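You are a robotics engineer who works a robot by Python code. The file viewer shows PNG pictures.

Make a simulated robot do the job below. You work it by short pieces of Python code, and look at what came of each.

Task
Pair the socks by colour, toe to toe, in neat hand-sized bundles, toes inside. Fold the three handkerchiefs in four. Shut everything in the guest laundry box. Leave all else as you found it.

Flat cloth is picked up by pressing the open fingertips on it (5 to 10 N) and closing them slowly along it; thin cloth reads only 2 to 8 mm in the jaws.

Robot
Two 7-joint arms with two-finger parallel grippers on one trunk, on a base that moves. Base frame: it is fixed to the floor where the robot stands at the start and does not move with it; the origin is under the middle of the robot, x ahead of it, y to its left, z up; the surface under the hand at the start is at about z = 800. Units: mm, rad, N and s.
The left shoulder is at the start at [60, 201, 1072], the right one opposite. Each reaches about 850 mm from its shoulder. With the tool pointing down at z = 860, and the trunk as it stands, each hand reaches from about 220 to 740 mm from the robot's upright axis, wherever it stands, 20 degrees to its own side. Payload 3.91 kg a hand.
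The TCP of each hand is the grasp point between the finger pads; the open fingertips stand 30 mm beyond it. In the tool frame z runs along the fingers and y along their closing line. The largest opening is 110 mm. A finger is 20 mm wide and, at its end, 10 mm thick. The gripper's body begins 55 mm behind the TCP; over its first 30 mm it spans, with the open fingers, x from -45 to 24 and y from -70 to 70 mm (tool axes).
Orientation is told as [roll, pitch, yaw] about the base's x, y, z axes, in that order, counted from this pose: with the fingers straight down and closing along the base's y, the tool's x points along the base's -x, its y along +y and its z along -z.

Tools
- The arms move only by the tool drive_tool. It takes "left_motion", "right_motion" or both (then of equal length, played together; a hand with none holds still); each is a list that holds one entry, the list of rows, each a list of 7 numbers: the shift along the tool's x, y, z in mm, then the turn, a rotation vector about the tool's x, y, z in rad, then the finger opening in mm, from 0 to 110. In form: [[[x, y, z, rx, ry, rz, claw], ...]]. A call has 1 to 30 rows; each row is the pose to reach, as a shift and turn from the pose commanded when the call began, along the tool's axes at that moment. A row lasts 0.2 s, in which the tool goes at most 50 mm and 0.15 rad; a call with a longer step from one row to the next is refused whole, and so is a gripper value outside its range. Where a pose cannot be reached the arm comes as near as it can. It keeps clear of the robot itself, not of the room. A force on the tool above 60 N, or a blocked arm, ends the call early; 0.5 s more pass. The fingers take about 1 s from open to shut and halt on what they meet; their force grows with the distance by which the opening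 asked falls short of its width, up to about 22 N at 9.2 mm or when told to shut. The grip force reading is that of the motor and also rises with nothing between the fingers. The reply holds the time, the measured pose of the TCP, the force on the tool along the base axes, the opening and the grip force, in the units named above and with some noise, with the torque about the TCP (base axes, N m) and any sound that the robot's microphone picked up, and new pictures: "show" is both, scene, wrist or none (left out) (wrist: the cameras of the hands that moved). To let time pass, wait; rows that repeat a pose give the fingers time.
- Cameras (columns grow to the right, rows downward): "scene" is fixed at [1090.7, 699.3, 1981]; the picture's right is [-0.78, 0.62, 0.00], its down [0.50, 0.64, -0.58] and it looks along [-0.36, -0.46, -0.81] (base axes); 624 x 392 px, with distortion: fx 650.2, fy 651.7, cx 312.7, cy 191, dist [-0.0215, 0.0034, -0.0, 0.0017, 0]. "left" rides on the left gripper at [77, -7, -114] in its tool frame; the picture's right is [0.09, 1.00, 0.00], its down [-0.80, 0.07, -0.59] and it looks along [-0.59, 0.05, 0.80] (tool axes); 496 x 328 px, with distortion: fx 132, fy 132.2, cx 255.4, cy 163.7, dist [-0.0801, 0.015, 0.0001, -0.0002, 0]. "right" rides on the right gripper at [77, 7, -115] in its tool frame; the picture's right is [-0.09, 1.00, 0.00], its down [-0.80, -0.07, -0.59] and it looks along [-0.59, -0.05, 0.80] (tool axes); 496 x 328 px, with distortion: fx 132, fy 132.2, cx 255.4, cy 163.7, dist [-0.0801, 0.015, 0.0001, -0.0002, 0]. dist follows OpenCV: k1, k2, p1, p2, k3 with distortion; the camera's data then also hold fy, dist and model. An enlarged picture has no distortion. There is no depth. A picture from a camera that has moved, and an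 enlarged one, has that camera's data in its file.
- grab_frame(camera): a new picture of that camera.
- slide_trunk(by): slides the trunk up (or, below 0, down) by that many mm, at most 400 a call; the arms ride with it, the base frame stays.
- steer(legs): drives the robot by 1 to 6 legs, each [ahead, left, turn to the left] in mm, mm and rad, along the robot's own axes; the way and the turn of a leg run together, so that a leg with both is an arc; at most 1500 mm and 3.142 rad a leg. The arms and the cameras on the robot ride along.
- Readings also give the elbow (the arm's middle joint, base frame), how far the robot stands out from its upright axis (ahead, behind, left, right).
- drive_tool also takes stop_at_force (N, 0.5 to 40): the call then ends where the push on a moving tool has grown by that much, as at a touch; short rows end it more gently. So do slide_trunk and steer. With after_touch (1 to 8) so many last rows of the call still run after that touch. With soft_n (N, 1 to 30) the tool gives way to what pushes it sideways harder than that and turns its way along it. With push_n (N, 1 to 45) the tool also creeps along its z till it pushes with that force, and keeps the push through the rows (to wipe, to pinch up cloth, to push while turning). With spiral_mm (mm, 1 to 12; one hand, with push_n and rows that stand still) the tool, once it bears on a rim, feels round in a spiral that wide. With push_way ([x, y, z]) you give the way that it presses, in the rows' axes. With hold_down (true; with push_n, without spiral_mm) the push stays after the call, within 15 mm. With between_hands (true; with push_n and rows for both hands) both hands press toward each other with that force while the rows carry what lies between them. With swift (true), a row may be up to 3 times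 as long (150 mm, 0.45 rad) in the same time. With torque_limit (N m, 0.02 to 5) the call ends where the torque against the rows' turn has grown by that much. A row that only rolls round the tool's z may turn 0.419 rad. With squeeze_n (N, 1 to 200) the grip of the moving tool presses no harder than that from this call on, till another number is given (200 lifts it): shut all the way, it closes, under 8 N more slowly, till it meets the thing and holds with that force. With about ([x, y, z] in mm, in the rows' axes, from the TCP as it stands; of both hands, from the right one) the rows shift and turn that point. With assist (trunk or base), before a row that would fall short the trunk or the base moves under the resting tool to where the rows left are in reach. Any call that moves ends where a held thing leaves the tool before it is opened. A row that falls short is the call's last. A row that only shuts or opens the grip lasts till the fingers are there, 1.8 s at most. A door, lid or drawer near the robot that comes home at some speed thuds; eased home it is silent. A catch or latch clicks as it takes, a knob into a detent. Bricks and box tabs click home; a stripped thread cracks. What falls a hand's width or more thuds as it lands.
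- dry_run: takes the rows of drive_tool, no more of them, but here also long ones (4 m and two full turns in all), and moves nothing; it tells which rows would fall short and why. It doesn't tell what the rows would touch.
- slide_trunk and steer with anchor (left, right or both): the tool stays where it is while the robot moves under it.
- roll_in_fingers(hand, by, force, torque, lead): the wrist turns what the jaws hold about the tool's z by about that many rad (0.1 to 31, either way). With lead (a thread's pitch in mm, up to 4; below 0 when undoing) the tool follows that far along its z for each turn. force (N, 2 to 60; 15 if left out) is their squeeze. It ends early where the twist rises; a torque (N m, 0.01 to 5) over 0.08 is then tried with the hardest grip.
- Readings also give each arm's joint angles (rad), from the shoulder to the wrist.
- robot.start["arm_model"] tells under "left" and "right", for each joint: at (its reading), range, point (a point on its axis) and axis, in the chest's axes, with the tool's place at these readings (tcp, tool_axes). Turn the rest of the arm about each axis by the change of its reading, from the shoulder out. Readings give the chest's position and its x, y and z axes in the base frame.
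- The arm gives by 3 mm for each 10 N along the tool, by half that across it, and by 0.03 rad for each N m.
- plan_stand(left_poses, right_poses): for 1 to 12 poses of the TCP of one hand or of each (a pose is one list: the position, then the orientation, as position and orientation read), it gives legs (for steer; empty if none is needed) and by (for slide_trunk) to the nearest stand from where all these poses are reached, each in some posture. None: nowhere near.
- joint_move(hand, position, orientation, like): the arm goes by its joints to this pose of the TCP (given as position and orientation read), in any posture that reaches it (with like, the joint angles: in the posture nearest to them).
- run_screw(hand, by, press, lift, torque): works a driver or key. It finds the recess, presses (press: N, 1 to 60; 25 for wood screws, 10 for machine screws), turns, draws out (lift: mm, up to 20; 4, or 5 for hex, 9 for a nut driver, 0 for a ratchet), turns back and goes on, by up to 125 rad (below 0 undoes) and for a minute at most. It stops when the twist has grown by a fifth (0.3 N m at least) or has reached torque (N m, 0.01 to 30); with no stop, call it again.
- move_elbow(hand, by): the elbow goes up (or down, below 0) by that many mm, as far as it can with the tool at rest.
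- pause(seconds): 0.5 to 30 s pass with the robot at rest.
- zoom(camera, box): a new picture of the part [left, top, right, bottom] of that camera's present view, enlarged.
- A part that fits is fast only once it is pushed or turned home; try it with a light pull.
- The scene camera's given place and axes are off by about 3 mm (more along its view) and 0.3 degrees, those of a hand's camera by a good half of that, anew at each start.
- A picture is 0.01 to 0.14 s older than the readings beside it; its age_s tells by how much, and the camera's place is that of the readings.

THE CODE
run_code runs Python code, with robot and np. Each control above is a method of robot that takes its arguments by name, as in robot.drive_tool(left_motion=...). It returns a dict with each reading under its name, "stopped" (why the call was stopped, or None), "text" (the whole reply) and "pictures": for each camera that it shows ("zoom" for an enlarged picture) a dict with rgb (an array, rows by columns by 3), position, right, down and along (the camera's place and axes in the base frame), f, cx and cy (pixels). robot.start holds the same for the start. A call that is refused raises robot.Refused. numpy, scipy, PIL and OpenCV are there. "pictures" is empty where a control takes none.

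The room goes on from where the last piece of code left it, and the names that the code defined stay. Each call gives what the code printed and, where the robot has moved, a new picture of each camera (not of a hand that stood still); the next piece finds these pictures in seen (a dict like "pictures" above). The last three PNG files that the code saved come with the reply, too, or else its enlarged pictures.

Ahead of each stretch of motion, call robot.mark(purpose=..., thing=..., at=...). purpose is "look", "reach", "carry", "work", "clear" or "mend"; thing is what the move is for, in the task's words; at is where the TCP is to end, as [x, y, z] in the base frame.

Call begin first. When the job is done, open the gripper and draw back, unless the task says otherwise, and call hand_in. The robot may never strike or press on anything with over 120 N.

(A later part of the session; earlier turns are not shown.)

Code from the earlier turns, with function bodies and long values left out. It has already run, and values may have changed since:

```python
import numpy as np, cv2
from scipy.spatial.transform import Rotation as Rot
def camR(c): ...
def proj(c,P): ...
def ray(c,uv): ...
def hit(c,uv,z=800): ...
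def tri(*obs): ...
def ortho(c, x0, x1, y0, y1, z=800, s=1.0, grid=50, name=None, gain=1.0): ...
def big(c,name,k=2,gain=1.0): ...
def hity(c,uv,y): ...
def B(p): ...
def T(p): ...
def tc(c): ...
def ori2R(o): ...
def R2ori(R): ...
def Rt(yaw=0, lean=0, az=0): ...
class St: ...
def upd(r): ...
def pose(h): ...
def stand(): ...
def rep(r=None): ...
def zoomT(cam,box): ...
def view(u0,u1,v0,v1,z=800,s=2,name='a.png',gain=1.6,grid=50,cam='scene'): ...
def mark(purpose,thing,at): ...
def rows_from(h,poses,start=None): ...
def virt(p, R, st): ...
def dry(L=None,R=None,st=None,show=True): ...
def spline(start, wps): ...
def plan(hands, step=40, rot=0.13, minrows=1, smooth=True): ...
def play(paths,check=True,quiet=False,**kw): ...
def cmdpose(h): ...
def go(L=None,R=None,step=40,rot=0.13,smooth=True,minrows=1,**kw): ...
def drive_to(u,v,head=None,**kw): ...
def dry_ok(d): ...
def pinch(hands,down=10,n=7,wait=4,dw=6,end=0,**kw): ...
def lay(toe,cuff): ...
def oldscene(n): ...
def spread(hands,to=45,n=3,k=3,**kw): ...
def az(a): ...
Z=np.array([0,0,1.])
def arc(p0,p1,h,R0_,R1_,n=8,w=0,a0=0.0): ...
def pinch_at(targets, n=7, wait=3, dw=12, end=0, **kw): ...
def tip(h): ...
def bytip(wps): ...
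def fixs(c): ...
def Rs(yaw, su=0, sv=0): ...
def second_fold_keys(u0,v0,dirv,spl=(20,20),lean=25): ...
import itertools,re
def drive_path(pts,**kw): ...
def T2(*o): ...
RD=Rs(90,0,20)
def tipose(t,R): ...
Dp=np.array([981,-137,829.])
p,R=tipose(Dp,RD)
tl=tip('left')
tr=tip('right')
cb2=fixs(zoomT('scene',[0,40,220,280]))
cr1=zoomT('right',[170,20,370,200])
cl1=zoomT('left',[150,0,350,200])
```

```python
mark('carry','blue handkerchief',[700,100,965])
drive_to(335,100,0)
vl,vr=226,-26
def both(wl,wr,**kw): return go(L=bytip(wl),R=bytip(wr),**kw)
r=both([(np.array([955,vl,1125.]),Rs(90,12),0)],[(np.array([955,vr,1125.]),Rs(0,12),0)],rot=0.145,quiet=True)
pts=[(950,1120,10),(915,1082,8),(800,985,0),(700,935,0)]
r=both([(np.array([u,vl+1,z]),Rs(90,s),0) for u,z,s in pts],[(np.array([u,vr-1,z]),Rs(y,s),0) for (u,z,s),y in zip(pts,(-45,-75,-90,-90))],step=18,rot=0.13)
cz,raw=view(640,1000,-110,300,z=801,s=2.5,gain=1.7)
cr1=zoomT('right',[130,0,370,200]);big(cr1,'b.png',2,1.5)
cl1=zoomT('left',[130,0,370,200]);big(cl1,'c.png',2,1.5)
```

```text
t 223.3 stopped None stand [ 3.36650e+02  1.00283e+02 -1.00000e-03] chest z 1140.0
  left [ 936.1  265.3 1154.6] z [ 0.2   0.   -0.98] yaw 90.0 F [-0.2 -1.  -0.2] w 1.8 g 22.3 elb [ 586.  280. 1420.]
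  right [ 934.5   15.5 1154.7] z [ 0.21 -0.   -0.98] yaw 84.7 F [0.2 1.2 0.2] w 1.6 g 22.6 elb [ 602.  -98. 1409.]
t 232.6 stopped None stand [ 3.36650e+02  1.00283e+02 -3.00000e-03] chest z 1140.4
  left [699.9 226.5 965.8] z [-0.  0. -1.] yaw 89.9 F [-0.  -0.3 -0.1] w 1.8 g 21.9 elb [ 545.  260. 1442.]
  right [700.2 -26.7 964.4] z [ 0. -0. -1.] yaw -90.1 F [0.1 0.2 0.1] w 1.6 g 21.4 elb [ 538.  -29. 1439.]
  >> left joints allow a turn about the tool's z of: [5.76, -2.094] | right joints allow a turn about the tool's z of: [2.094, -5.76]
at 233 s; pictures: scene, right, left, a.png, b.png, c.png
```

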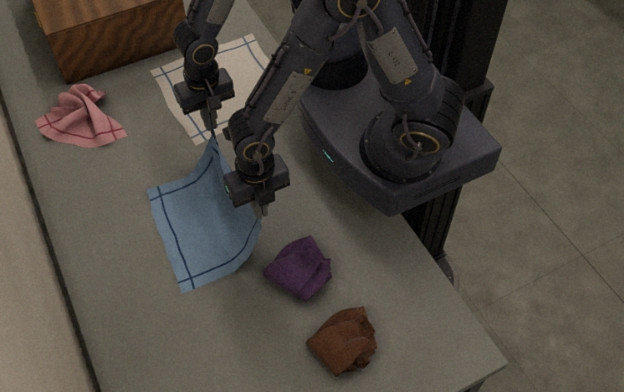

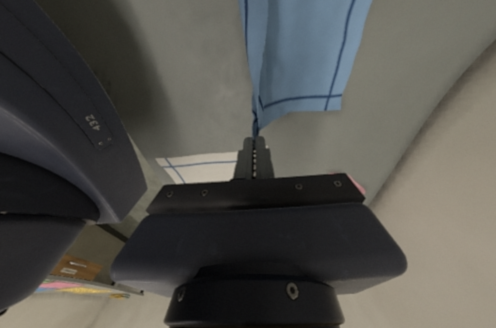

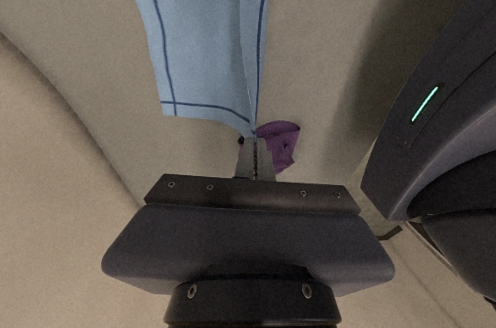

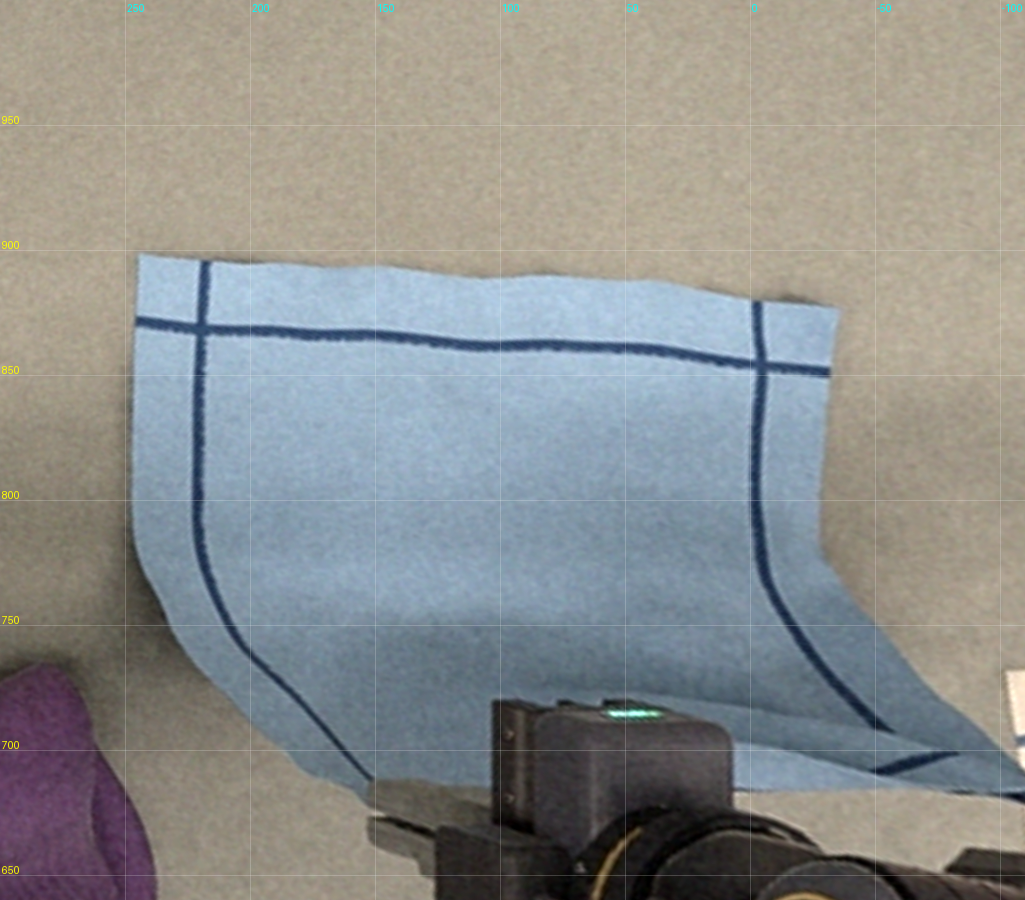

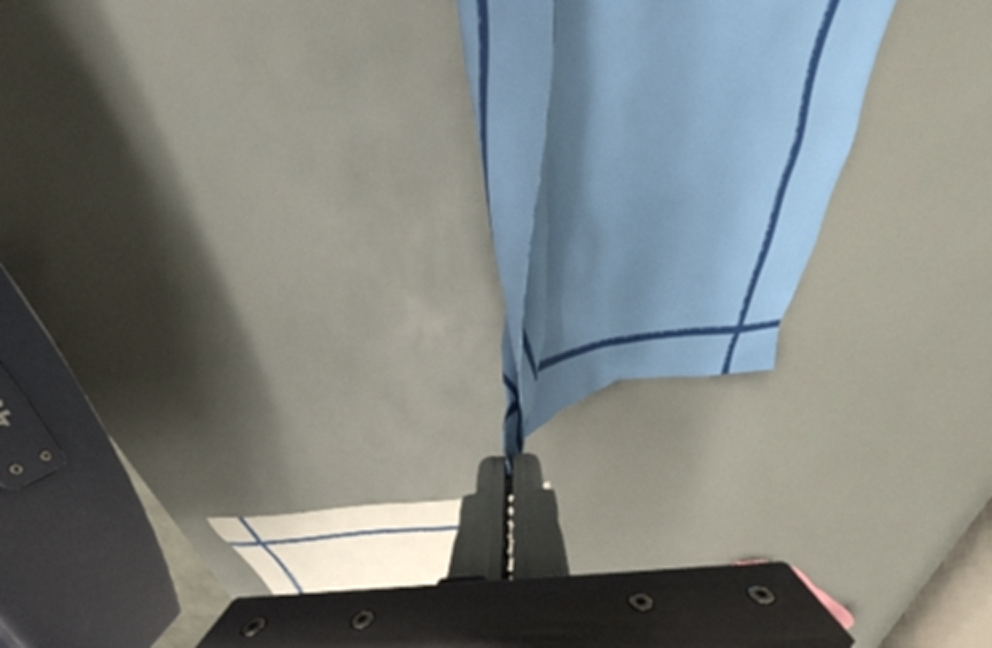

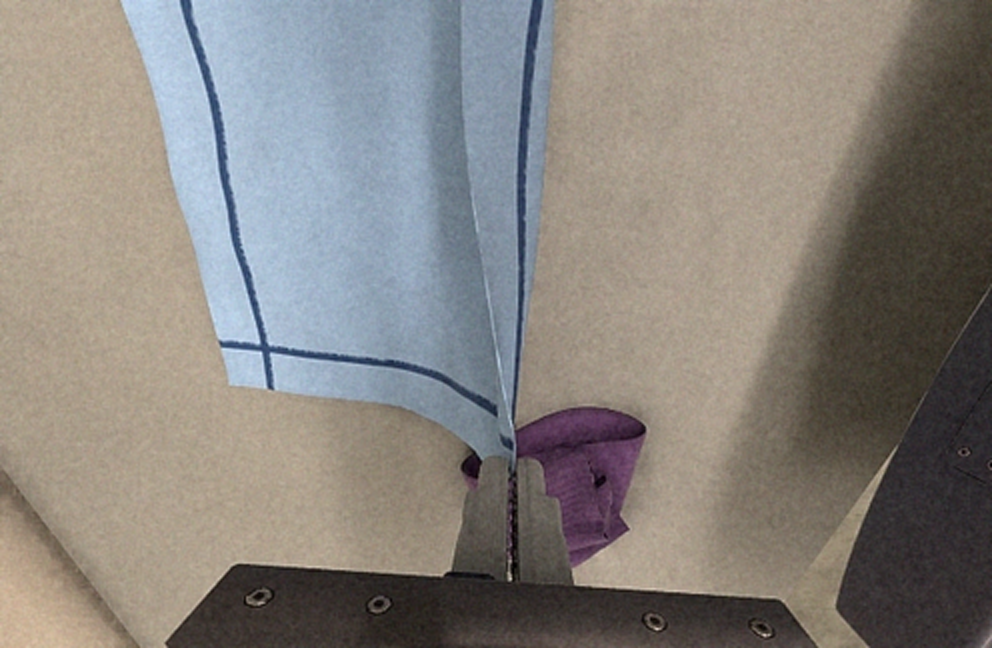

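```python
tL=np.array([877,228,808.]);tR=np.array([854,-24,808.])
def foldover(t0,t1,yaw,lean=30):
    f=[0.35,0.7,0.92,1.0];h=[0.86,0.5,0.18,0]
    return [(np.array([*(t0[:2]+(t1[:2]-t0[:2])*a),t1[2]+(t0[2]-t1[2])*b]),Rs(yaw,-lean*min(1,a*1.15)),0) for a,b in zip(f,h)]
mark('work','blue handkerchief',(tL+tR)/2+[15,0,26])
r=both(foldover(tip('left'),tL,92),foldover(tip('right'),tR,-86),step=[20,18,14,9],rot=0.1)
cz,raw=view(680,960,-90,290,z=803,s=3,gain=1.7)
cr1=zoomT('right',[130,0,370,200]);big(cr1,'b.png',2,1.5)
cl1=zoomT('left',[130,0,370,200]);big(cl1,'c.png',2,1.5)
```

```text
t 236.9 stopped None stand [ 3.36650e+02  1.00283e+02 -3.00000e-03] chest z 1140.4
  left [892.  228.3 833.9] z [-0.5  -0.   -0.87] yaw 92.2 F [ 0.  -0.2  0. ] w 1.8 g 22.4 elb [ 729.  250. 1183.]
  right [868.9 -24.4 833. ] z [-0.5  -0.   -0.87] yaw -85.5 F [-0.1  0.6  0.1] w 1.6 g 22.2 elb [ 721.  -29. 1203.]
  >> left joints allow a turn about the tool's z of: [4.887, -1.396] | right joints allow a turn about the tool's z of: [1.571, -4.887]
at 237 s; pictures: scene, right, left, a.png, b.png, c.png
```

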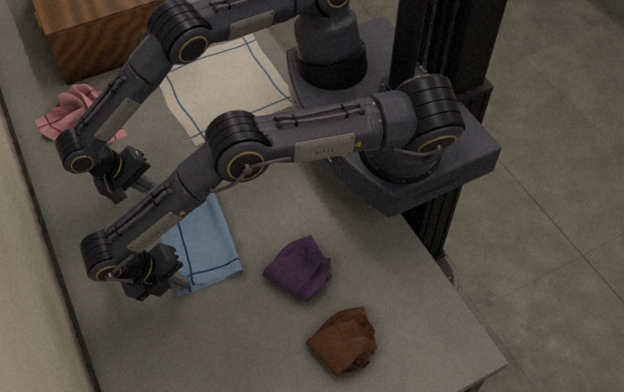

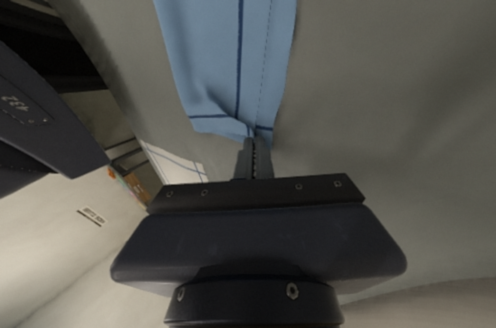

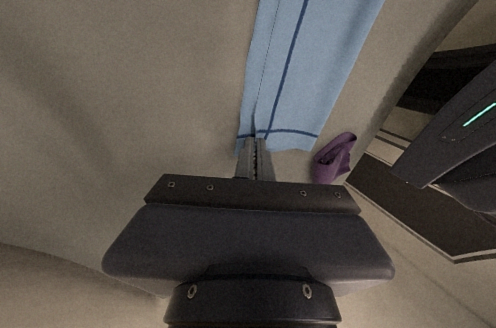

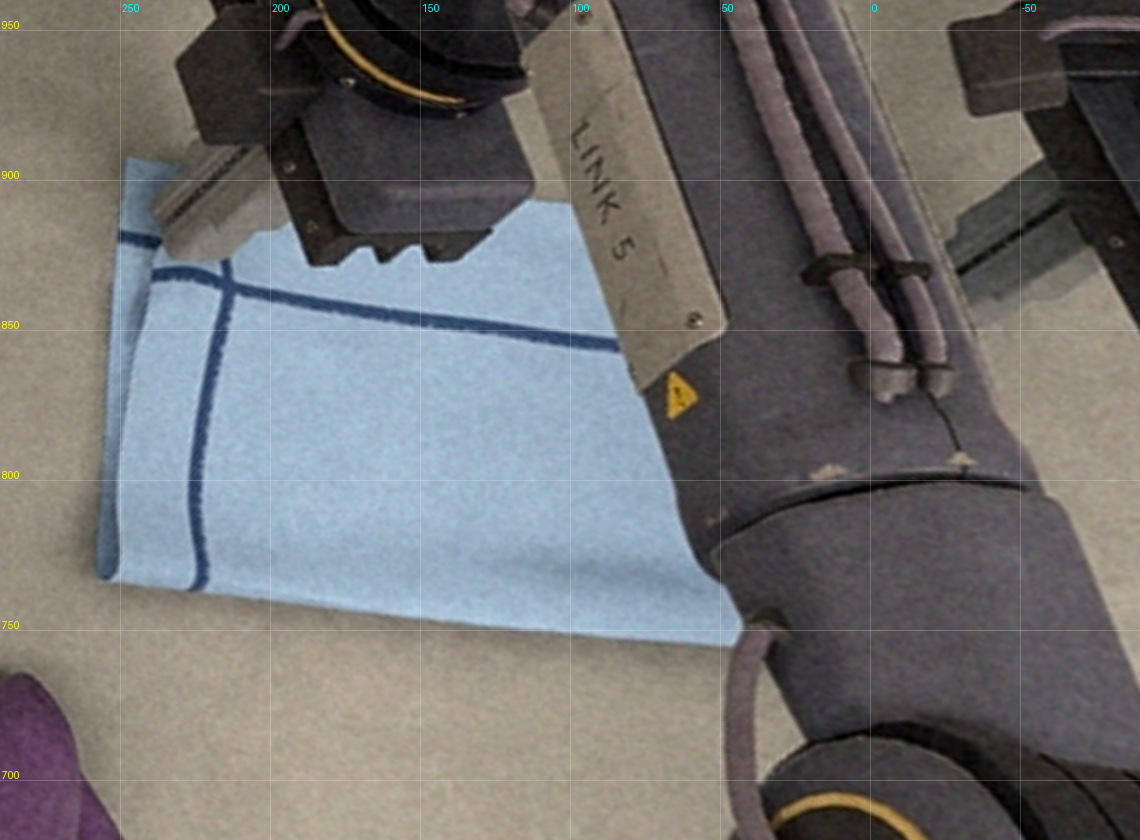

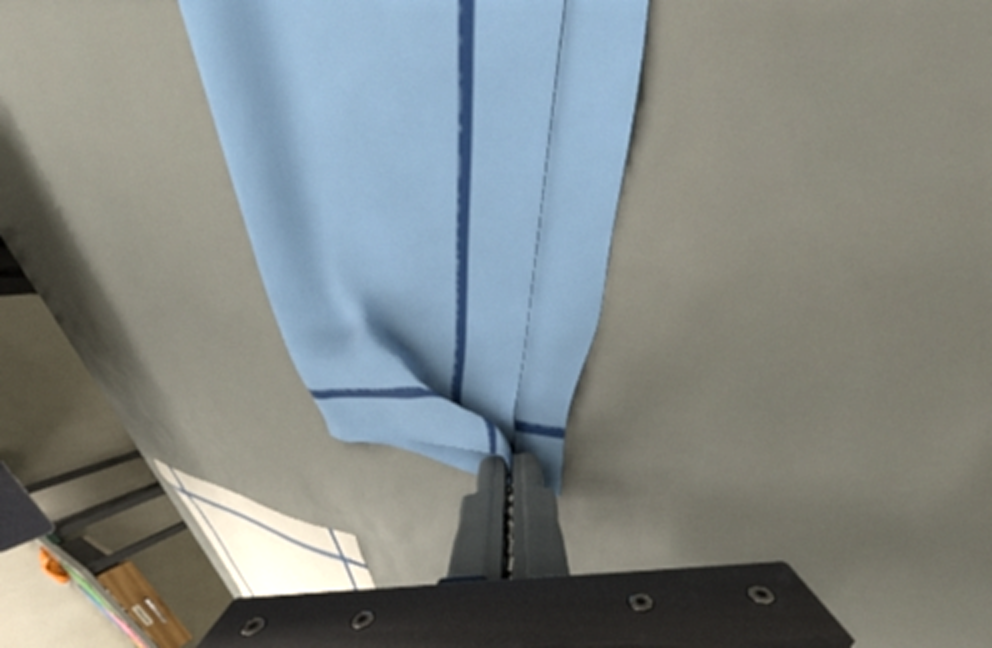

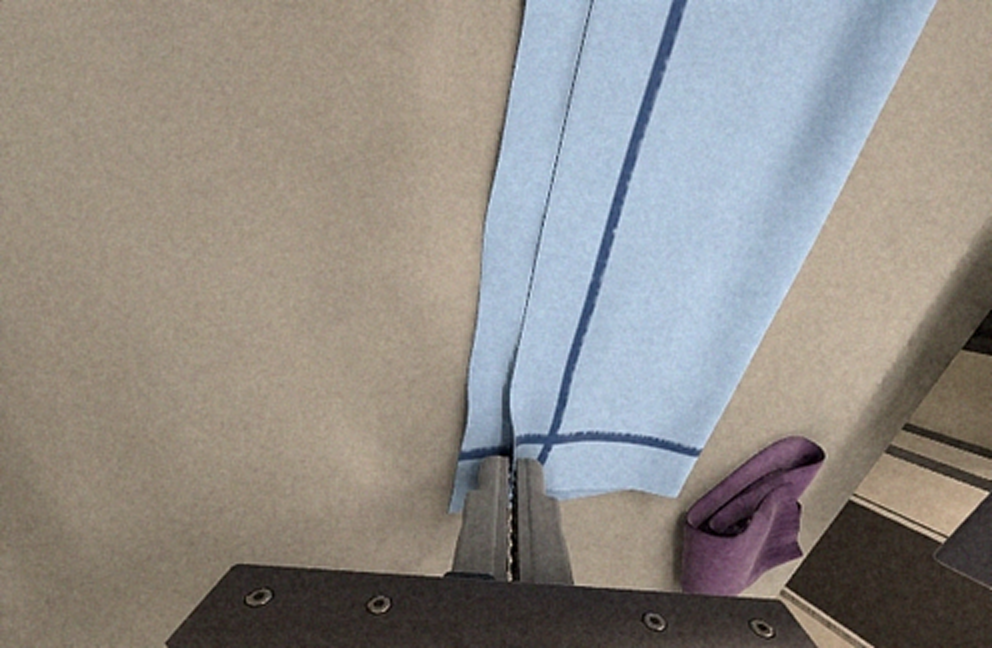

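```python
ortho(cr1,700,920,-80,130,z=803,s=4,name='a.png',gain=1.4,grid=20);
ortho(cl1,720,940,80,290,z=803,s=4,name='b.png',gain=1.4,grid=20);
cr2=zoomT('right',[195,90,295,170]);big(cr2,'c.png',2,1.5)
```

```text
at 237 s; pictures: a.png, b.png, c.png
```

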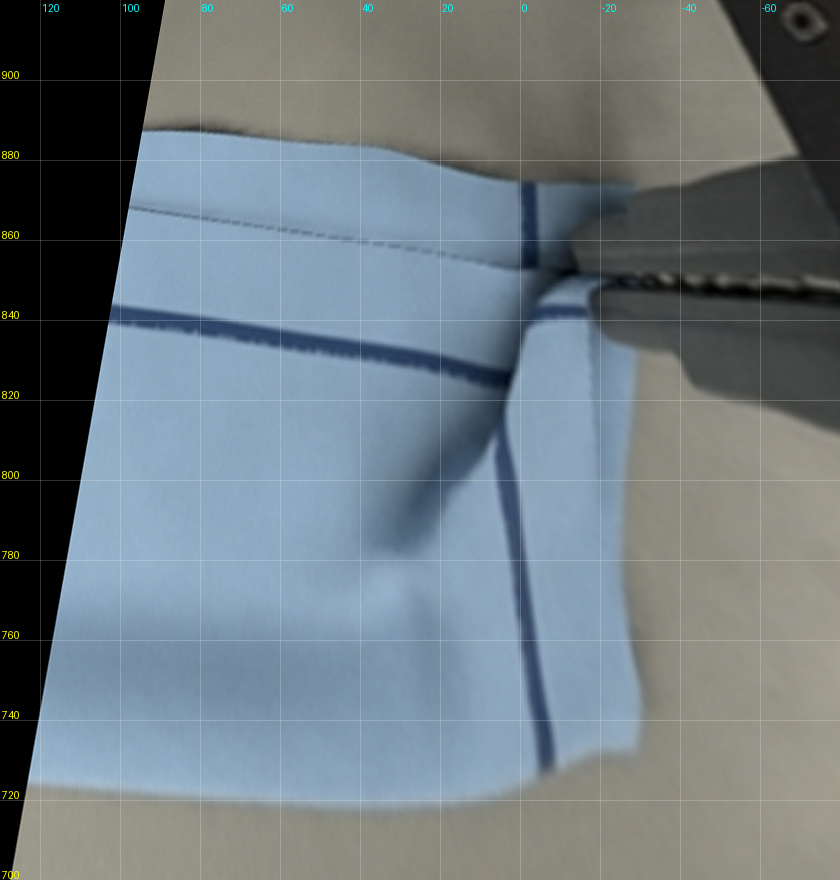

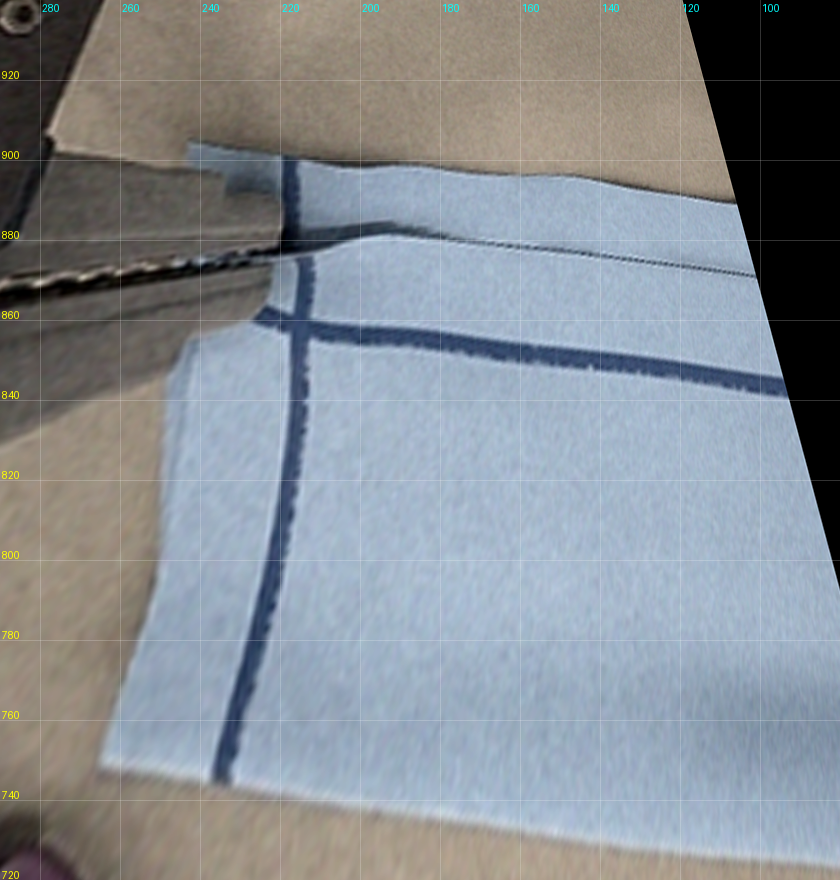

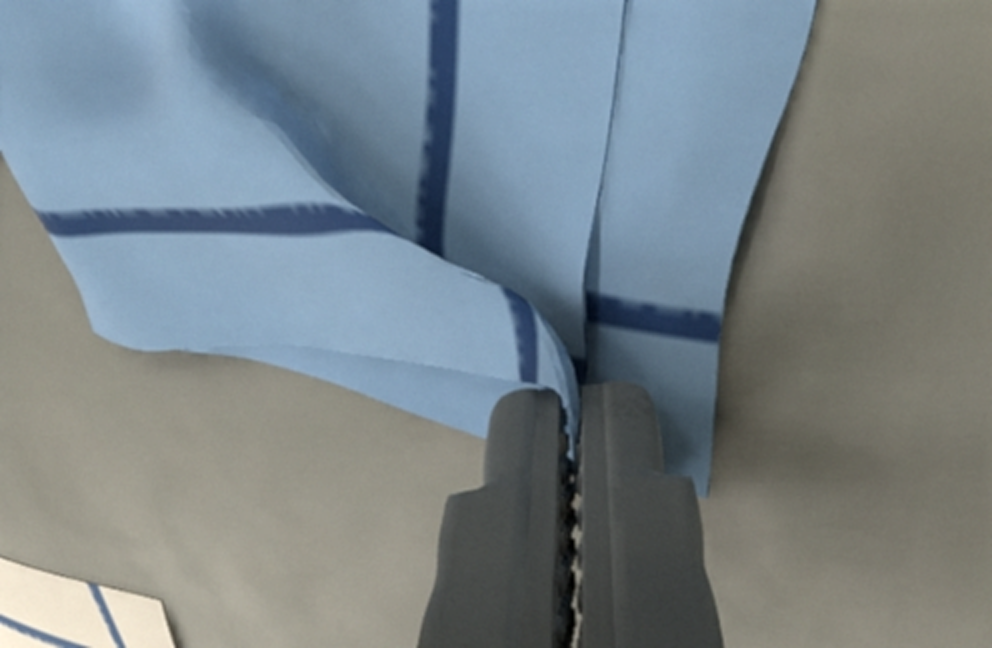

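```python
tL=np.array([896,229,809.]);tR=np.array([874,-25,809.])
mark('work','blue handkerchief',(tL+tR)/2+[15,0,26])
r=both([(tL+[-8,0,7],Rs(93,-30),0),(tL,Rs(94,-30),0)],[(tR+[-9,1,8],Rs(-20,-30),0),(tR,Rs(50,-30),0)],step=10,rot=0.14)
cr1=zoomT('right',[130,0,370,200]);big(cr1,'c.png',2,1.5)
cl1=zoomT('left',[130,0,370,200])
ortho(cr1,700,920,-80,130,z=803,s=4,name='a.png',gain=1.4,grid=20);
ortho(cl1,720,940,80,290,z=803,s=4,name='b.png',gain=1.4,grid=20);
```

```text
t 241.3 stopped None stand [ 3.36650e+02  1.00283e+02 -3.00000e-03] chest z 1140.4
  left [912.  228.5 835.5] z [-0.5   0.   -0.86] yaw 94.9 F [-0.2 -1.5  0.4] w 1.8 g 21.9 elb [ 732.  253. 1151.]
  right [888.3 -25.4 835.7] z [-0.5   0.01 -0.86] yaw 45.7 F [-0.3  1.6  0. ] w 1.6 g 21.9 elb [ 732.  -86. 1182.]
  >> left joints allow a turn about the tool's z of: [4.887, -1.396] | right joints allow a turn about the tool's z of: [4.014, -2.443]
at 241 s; pictures: scene, right, left, c.png, a.png, b.png
```

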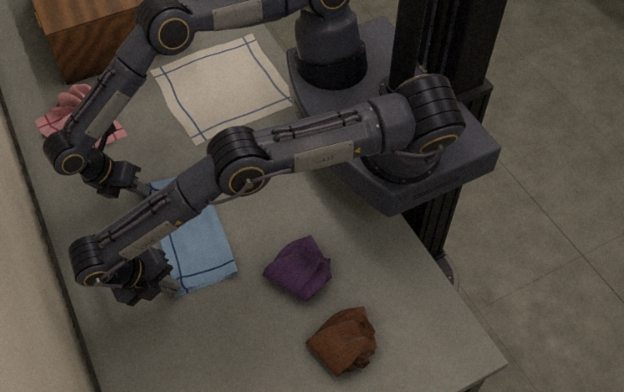

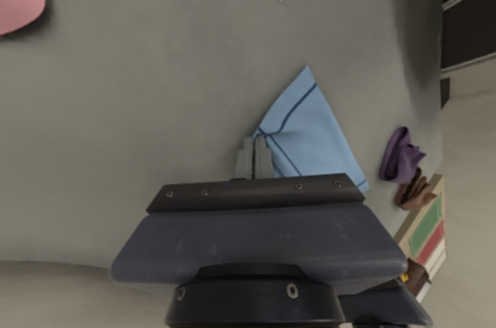

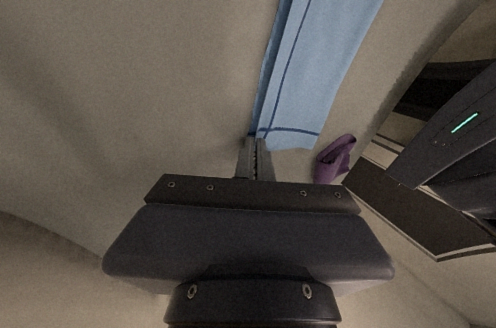

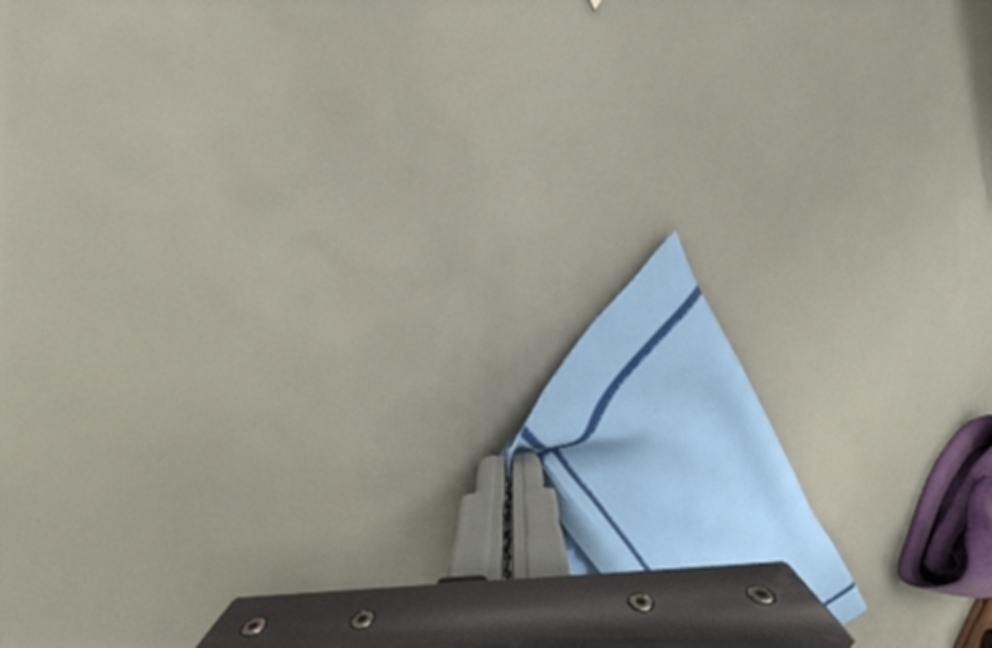

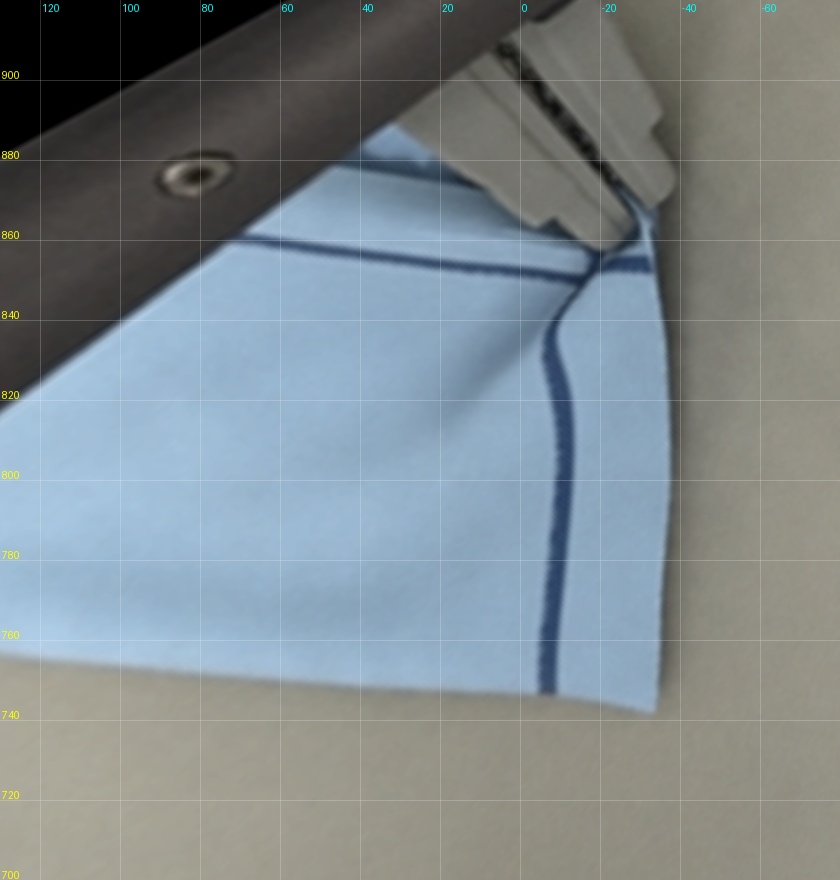

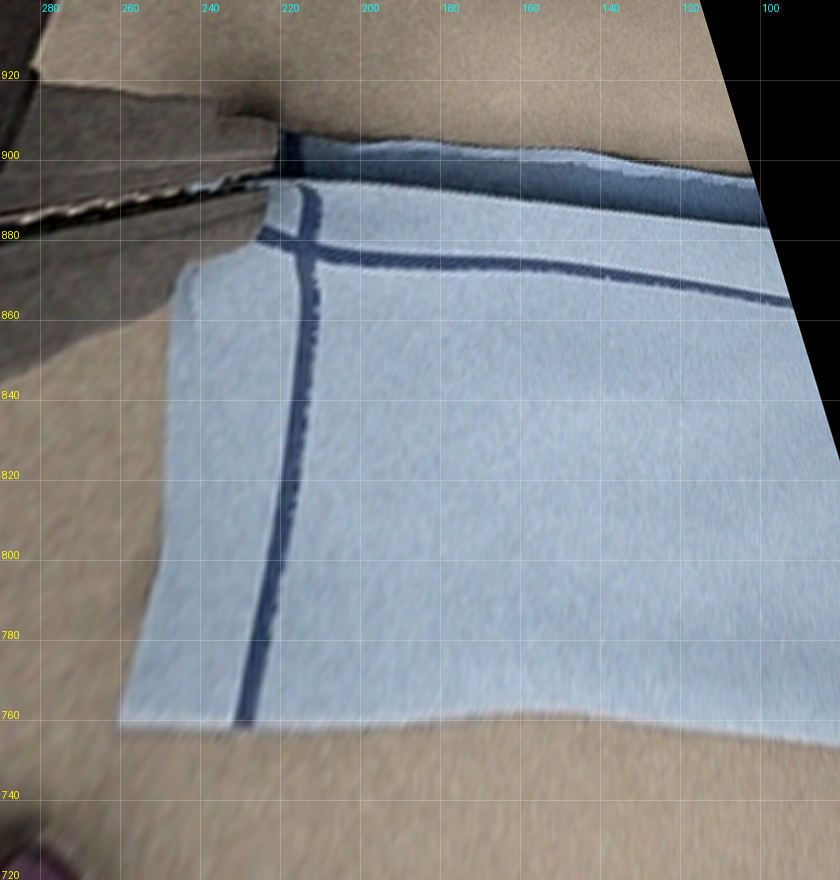

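```python
tl=tip('left');tr=tip('right');Rl=pose('left')[1];Rr=pose('right')[1]
U=np.array([1.,0,0])
mark('clear','blue handkerchief',[860,0,930])
r=both([(tl+[1,0,0],Rl,12),(tl+[4,1,0],Rl,15),(tl+[26,4,4],Rl,18),(tl+[25,0,50],Rs(75,-18),22),(np.array([770,60,915.]),Rs(-20,10),24)],
       [(tr+[1,0,0],Rr,12),(tr+[4,-1,0],Rr,15),(tr+[26,-6,4],Rr,18),(tr+[25,-20,50],Rs(35,-18),22),(np.array([850,-170,915.]),Rs(-20,-5),24)],step=[1,2,10,22,40],rot=0.14)
cz,raw=view(700,960,-90,290,z=802,s=3,gain=1.7)
```

```text
DRY: left hand would fall short: row 5 (row 5: joint 4 at its end (1 is at the shoulder); short by 7.0 mm and 0.017 rad; another posture of the arm reaches the last pose; with assist the robot looks for a place from which the rows are in reach)
Traceback (most recent call last):
  File "code76", line 5, in <module>
    r=both([(tl+[1,0,0],Rl,12),(tl+[4,1,0],Rl,15),(tl+[26,4,4],Rl,18),(tl+[25,0,50],Rs(75,-18),22),(np.array([770,60,915.]),Rs(-20,10),24)],
  File "code72", line 5, in both
    def both(wl,wr,**kw): return go(L=bytip(wl),R=bytip(wr),**kw)
                                 ~~^^^^^^^^^^^^^^^^^^^^^^^^^^^^^^
RuntimeError: not reachable
at 241 s; pictures: scene
```

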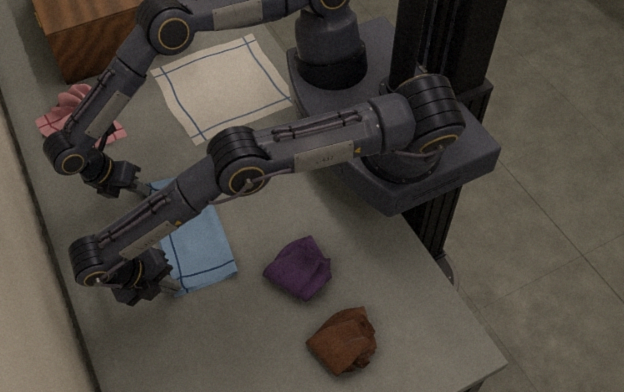

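```python
r=both([(tl+[1,0,0],Rl,12),(tl+[4,1,0],Rs(94,-28),15),(tl+[26,4,4],Rs(94,-21),18),(tl+[22,0,50],Rs(75,-12),22),(np.array([770,60,915.]),Rs(-20,10),24)],
       [(tr+[1,0,0],Rr,12),(tr+[4,-1,0],Rr,15),(tr+[26,-6,4],Rs(50,-24),18),(tr+[25,-20,50],Rs(35,-15),22),(np.array([850,-170,915.]),Rs(-20,-5),24)],step=[1,2,10,22,40],rot=0.14)
cz,raw=view(700,960,-90,290,z=802,s=3,gain=1.7)
```

```text
t 247.0 stopped None stand [ 3.36650e+02  1.00283e+02 -3.00000e-03] chest z 1139.3
  left [764.   59.7 944.6] z [ 0.17  0.   -0.98] yaw -19.5 F [ 0.1  0.1 -0.3] w 24.6 g 0.1 elb [ 592.  194. 1395.]
  right [ 852.3 -169.6  945.2] z [-0.09 -0.   -1.  ] yaw -19.9 F [ 0.   0.  -0.2] w 22.6 g 0.0 elb [ 644. -133. 1367.]
  >> left joints allow a turn about the tool's z of: [4.189, -3.491] | right joints allow a turn about the tool's z of: [3.316, -3.84]
at 247 s; pictures: scene, right, left, a.png
```

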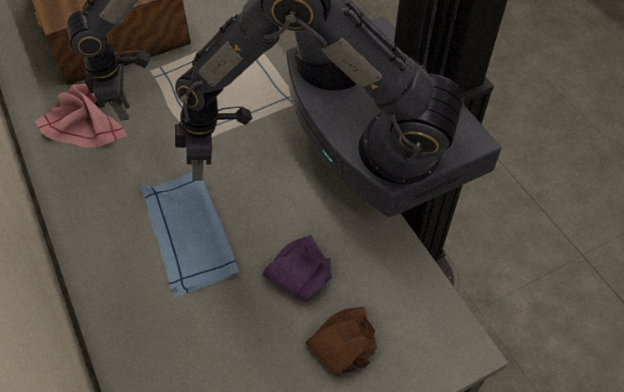

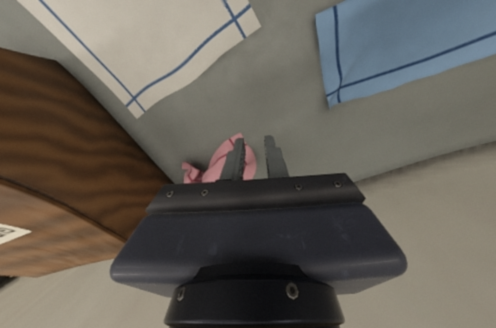

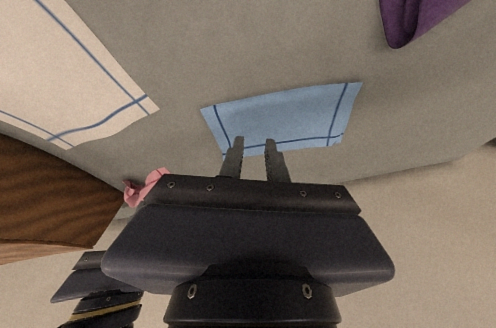

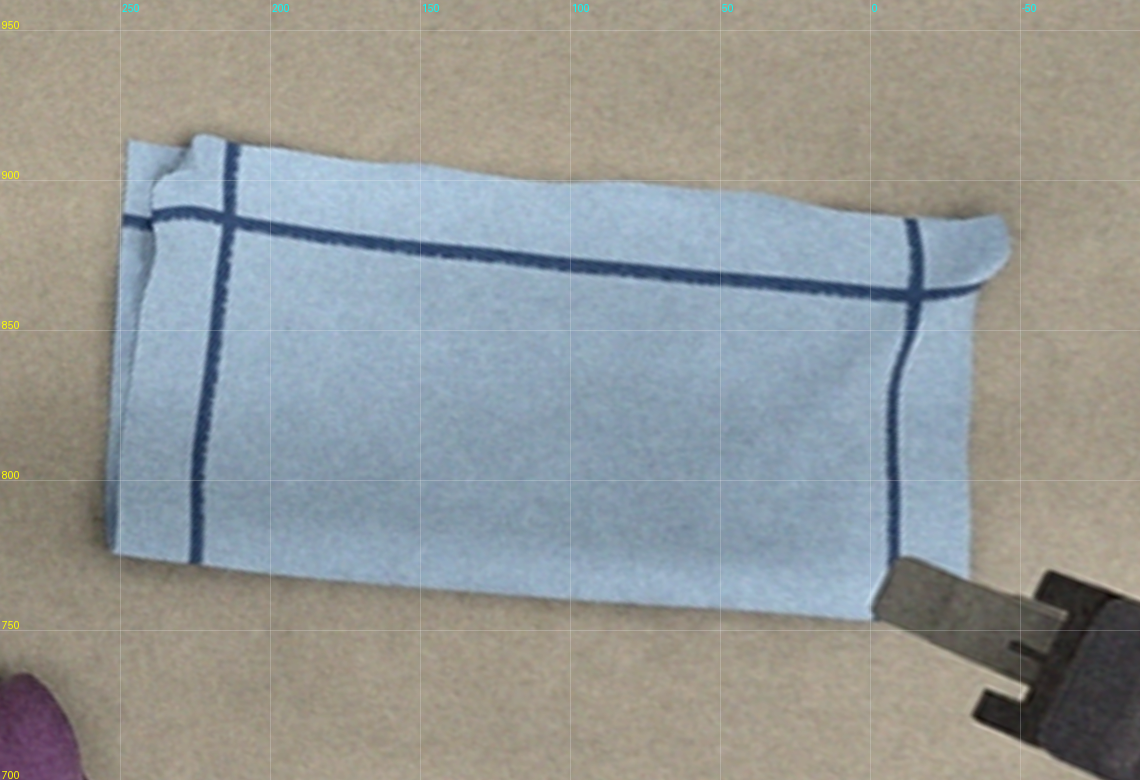

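```python
cr1=zoomT('right',[295,0,385,120]);big(cr1,'b.png',2,1.5)
ortho(cr1,720,920,-80,40,z=802,s=4,name='a.png',gain=1.4,grid=20);
def Rs2(yaw,su,sv,base=0):
    # as Rs, in axes turned by base (deg) about the vertical
    return Rot.from_euler('z',base,degrees=True).as_matrix()@Rs(yaw,su,sv)
def fold2_path(p0,p1,su,dirv,base,lean=25,h=112,tilt=4):
    out=[]
    for a,b in zip((0.04,0.22,0.5,0.78,0.95,1.0),(0.22,0.72,1.0,0.68,0.2,0)):
        p=p0+(p1-p0)*a;p[2]=p0[2]+(p1[2]-p0[2])*a+h*b
        out.append((p,Rs2(0,su,dirv*(tilt-(lean+tilt)*min(1,a*1.1)),base),0))
    return out
pn=np.array([761,-26,800.]);pf=np.array([865,-29,800.]);qn=np.array([783,228,808.]);qf=np.array([887,222,808.])
def test2(pn,pf,qn,qf,dirv,base,sn,sf,st,lean=25):
    ks=[]
    for p,q,su in ((pn,qn,sn),(pf,qf,-sf)):
        R_=Rs2(0,su,4*dirv,base)
        ks.append(bytip([(p+60*Z,R_,26),(p,R_,26)]+fold2_path(p,q,su,dirv,base,lean)+[(q+[0,26*dirv,4],Rs2(0,su,-dirv*(lean-6),base),18)]))
    L,R=ks if dirv>0 else ks[::-1]
    d=dry(L=L,R=R,st=st,show=False)
    return ' | '.join(re.sub(r'; (no clear|another|the last).*','',l).replace(' hand would fall short','') for l in d['text'].split('\n'))[:220]
for st in [(350,220,0.35),(350,240,0.4),(340,240,0.45),(355,260,0.45)]:
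    for sn,sf in [(22,22),(28,18)]:
        print(st,sn,sf,test2(pn,pf,qn,qf,1,-4,sn,sf,st))
```

```text
(350, 220, 0.35) 22 22 every row is in reach
(350, 220, 0.35) 28 18 every row is in reach
(350, 240, 0.4) 22 22 every row is in reach
(350, 240, 0.4) 28 18 every row is in reach
(340, 240, 0.45) 22 22 every row is in reach
(340, 240, 0.45) 28 18 every row is in reach
(355, 260, 0.45) 22 22 every row is in reach
(355, 260, 0.45) 28 18 every row is in reach
at 247 s; pictures: scene, b.png, a.png
```

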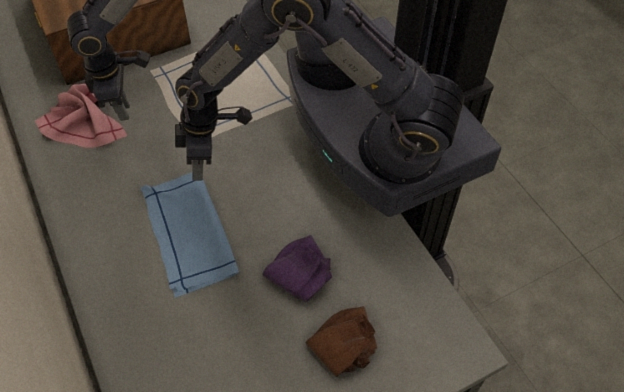

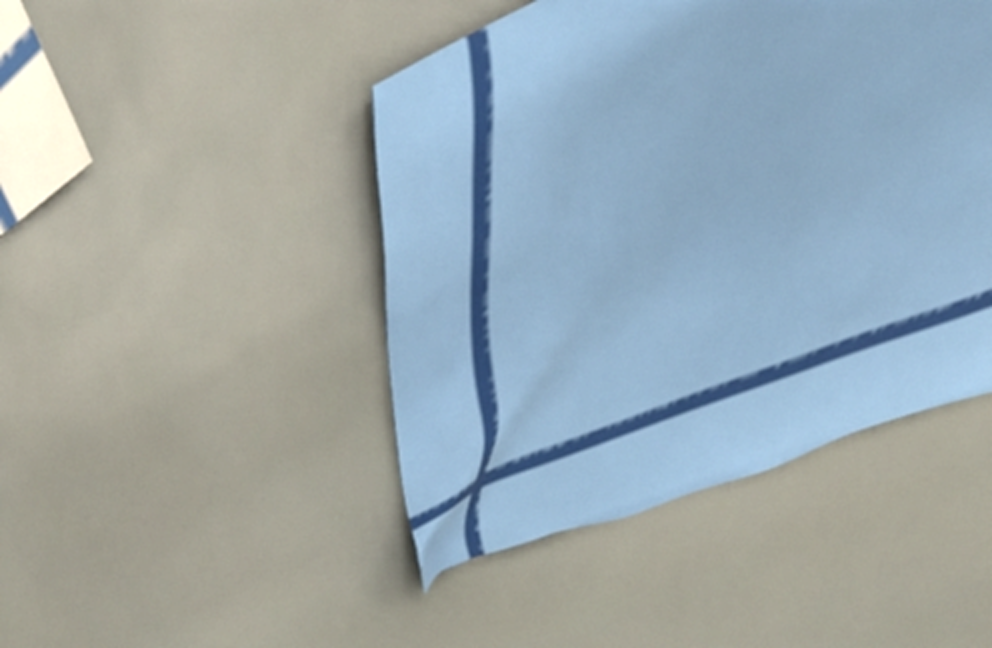

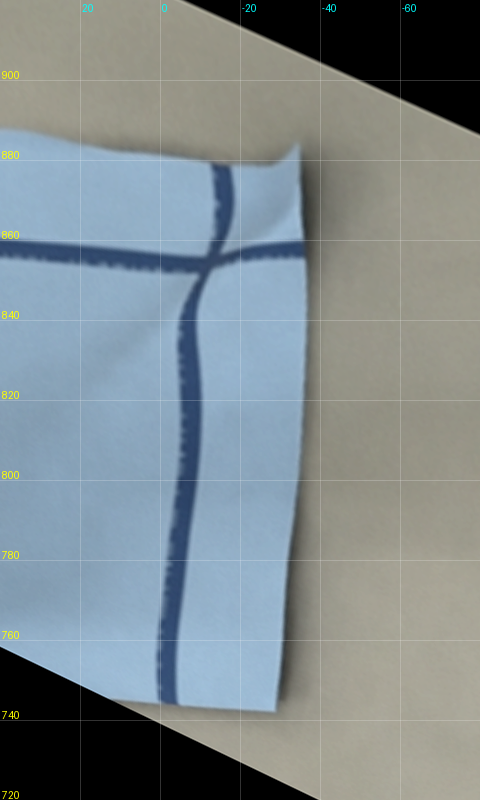

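```python
mark('reach','blue handkerchief',[865,-29,830])
drive_to(348,225,0.36)
pn=np.array([760,-25,800.]);pf=np.array([865,-29,800.])
Rn=Rs2(0,24,4,-3);Rf=Rs2(0,-21,4,-3)
r=both([(pn+[-10,25,70],Rn,26),(pn+24*Z,Rn,26)],[(pf+[10,15,70],Rf,30),(pf+24*Z,Rf,30)],step=[40,20])
cr1=zoomT('right',[170,40,340,190]);cl1=zoomT('left',[170,40,340,190]);big(cr1,'a.png',2,1.5);big(cl1,'b.png',2,1.5)
cz,raw=view(700,960,-90,290,z=802,s=3,gain=1.7,name='c.png')
```

```text
t 248.9 stopped None stand [350.892 228.252   0.356] chest z 1139.3
  left [761.5 340.  944.6] z [ 0.16  0.06 -0.98] yaw 1.3 F [ 0.   0.  -0.1] w 24.6 g 0.1 elb [ 552.  405. 1395.]
  right [925.7 157.1 945.2] z [-0.08 -0.03 -1.  ] yaw 1.1 F [-0.   0.2  0.3] w 22.6 g 0.1 elb [ 719.  117. 1367.]
t 253.8 stopped None stand [350.873 228.351   0.356] chest z 1139.3
  left [748.1 -26.7 851.4] z [ 0.41  0.04 -0.91] yaw -3.1 F [-0.3  0.   0. ] w 24.6 g 0.1 elb [ 581.  216. 1208.]
  right [875.3 -31.7 851.9] z [-0.36  0.09 -0.93] yaw -3.0 F [-0.4  0.2  0.4] w 28.6 g 0.2 elb [ 770.    5. 1297.]
  >> left joints allow a turn about the tool's z of: [4.363, -0.873] | right joints allow a turn about the tool's z of: [0.698, -3.316]
at 254 s; pictures: scene, right, left, a.png, b.png, c.png
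```

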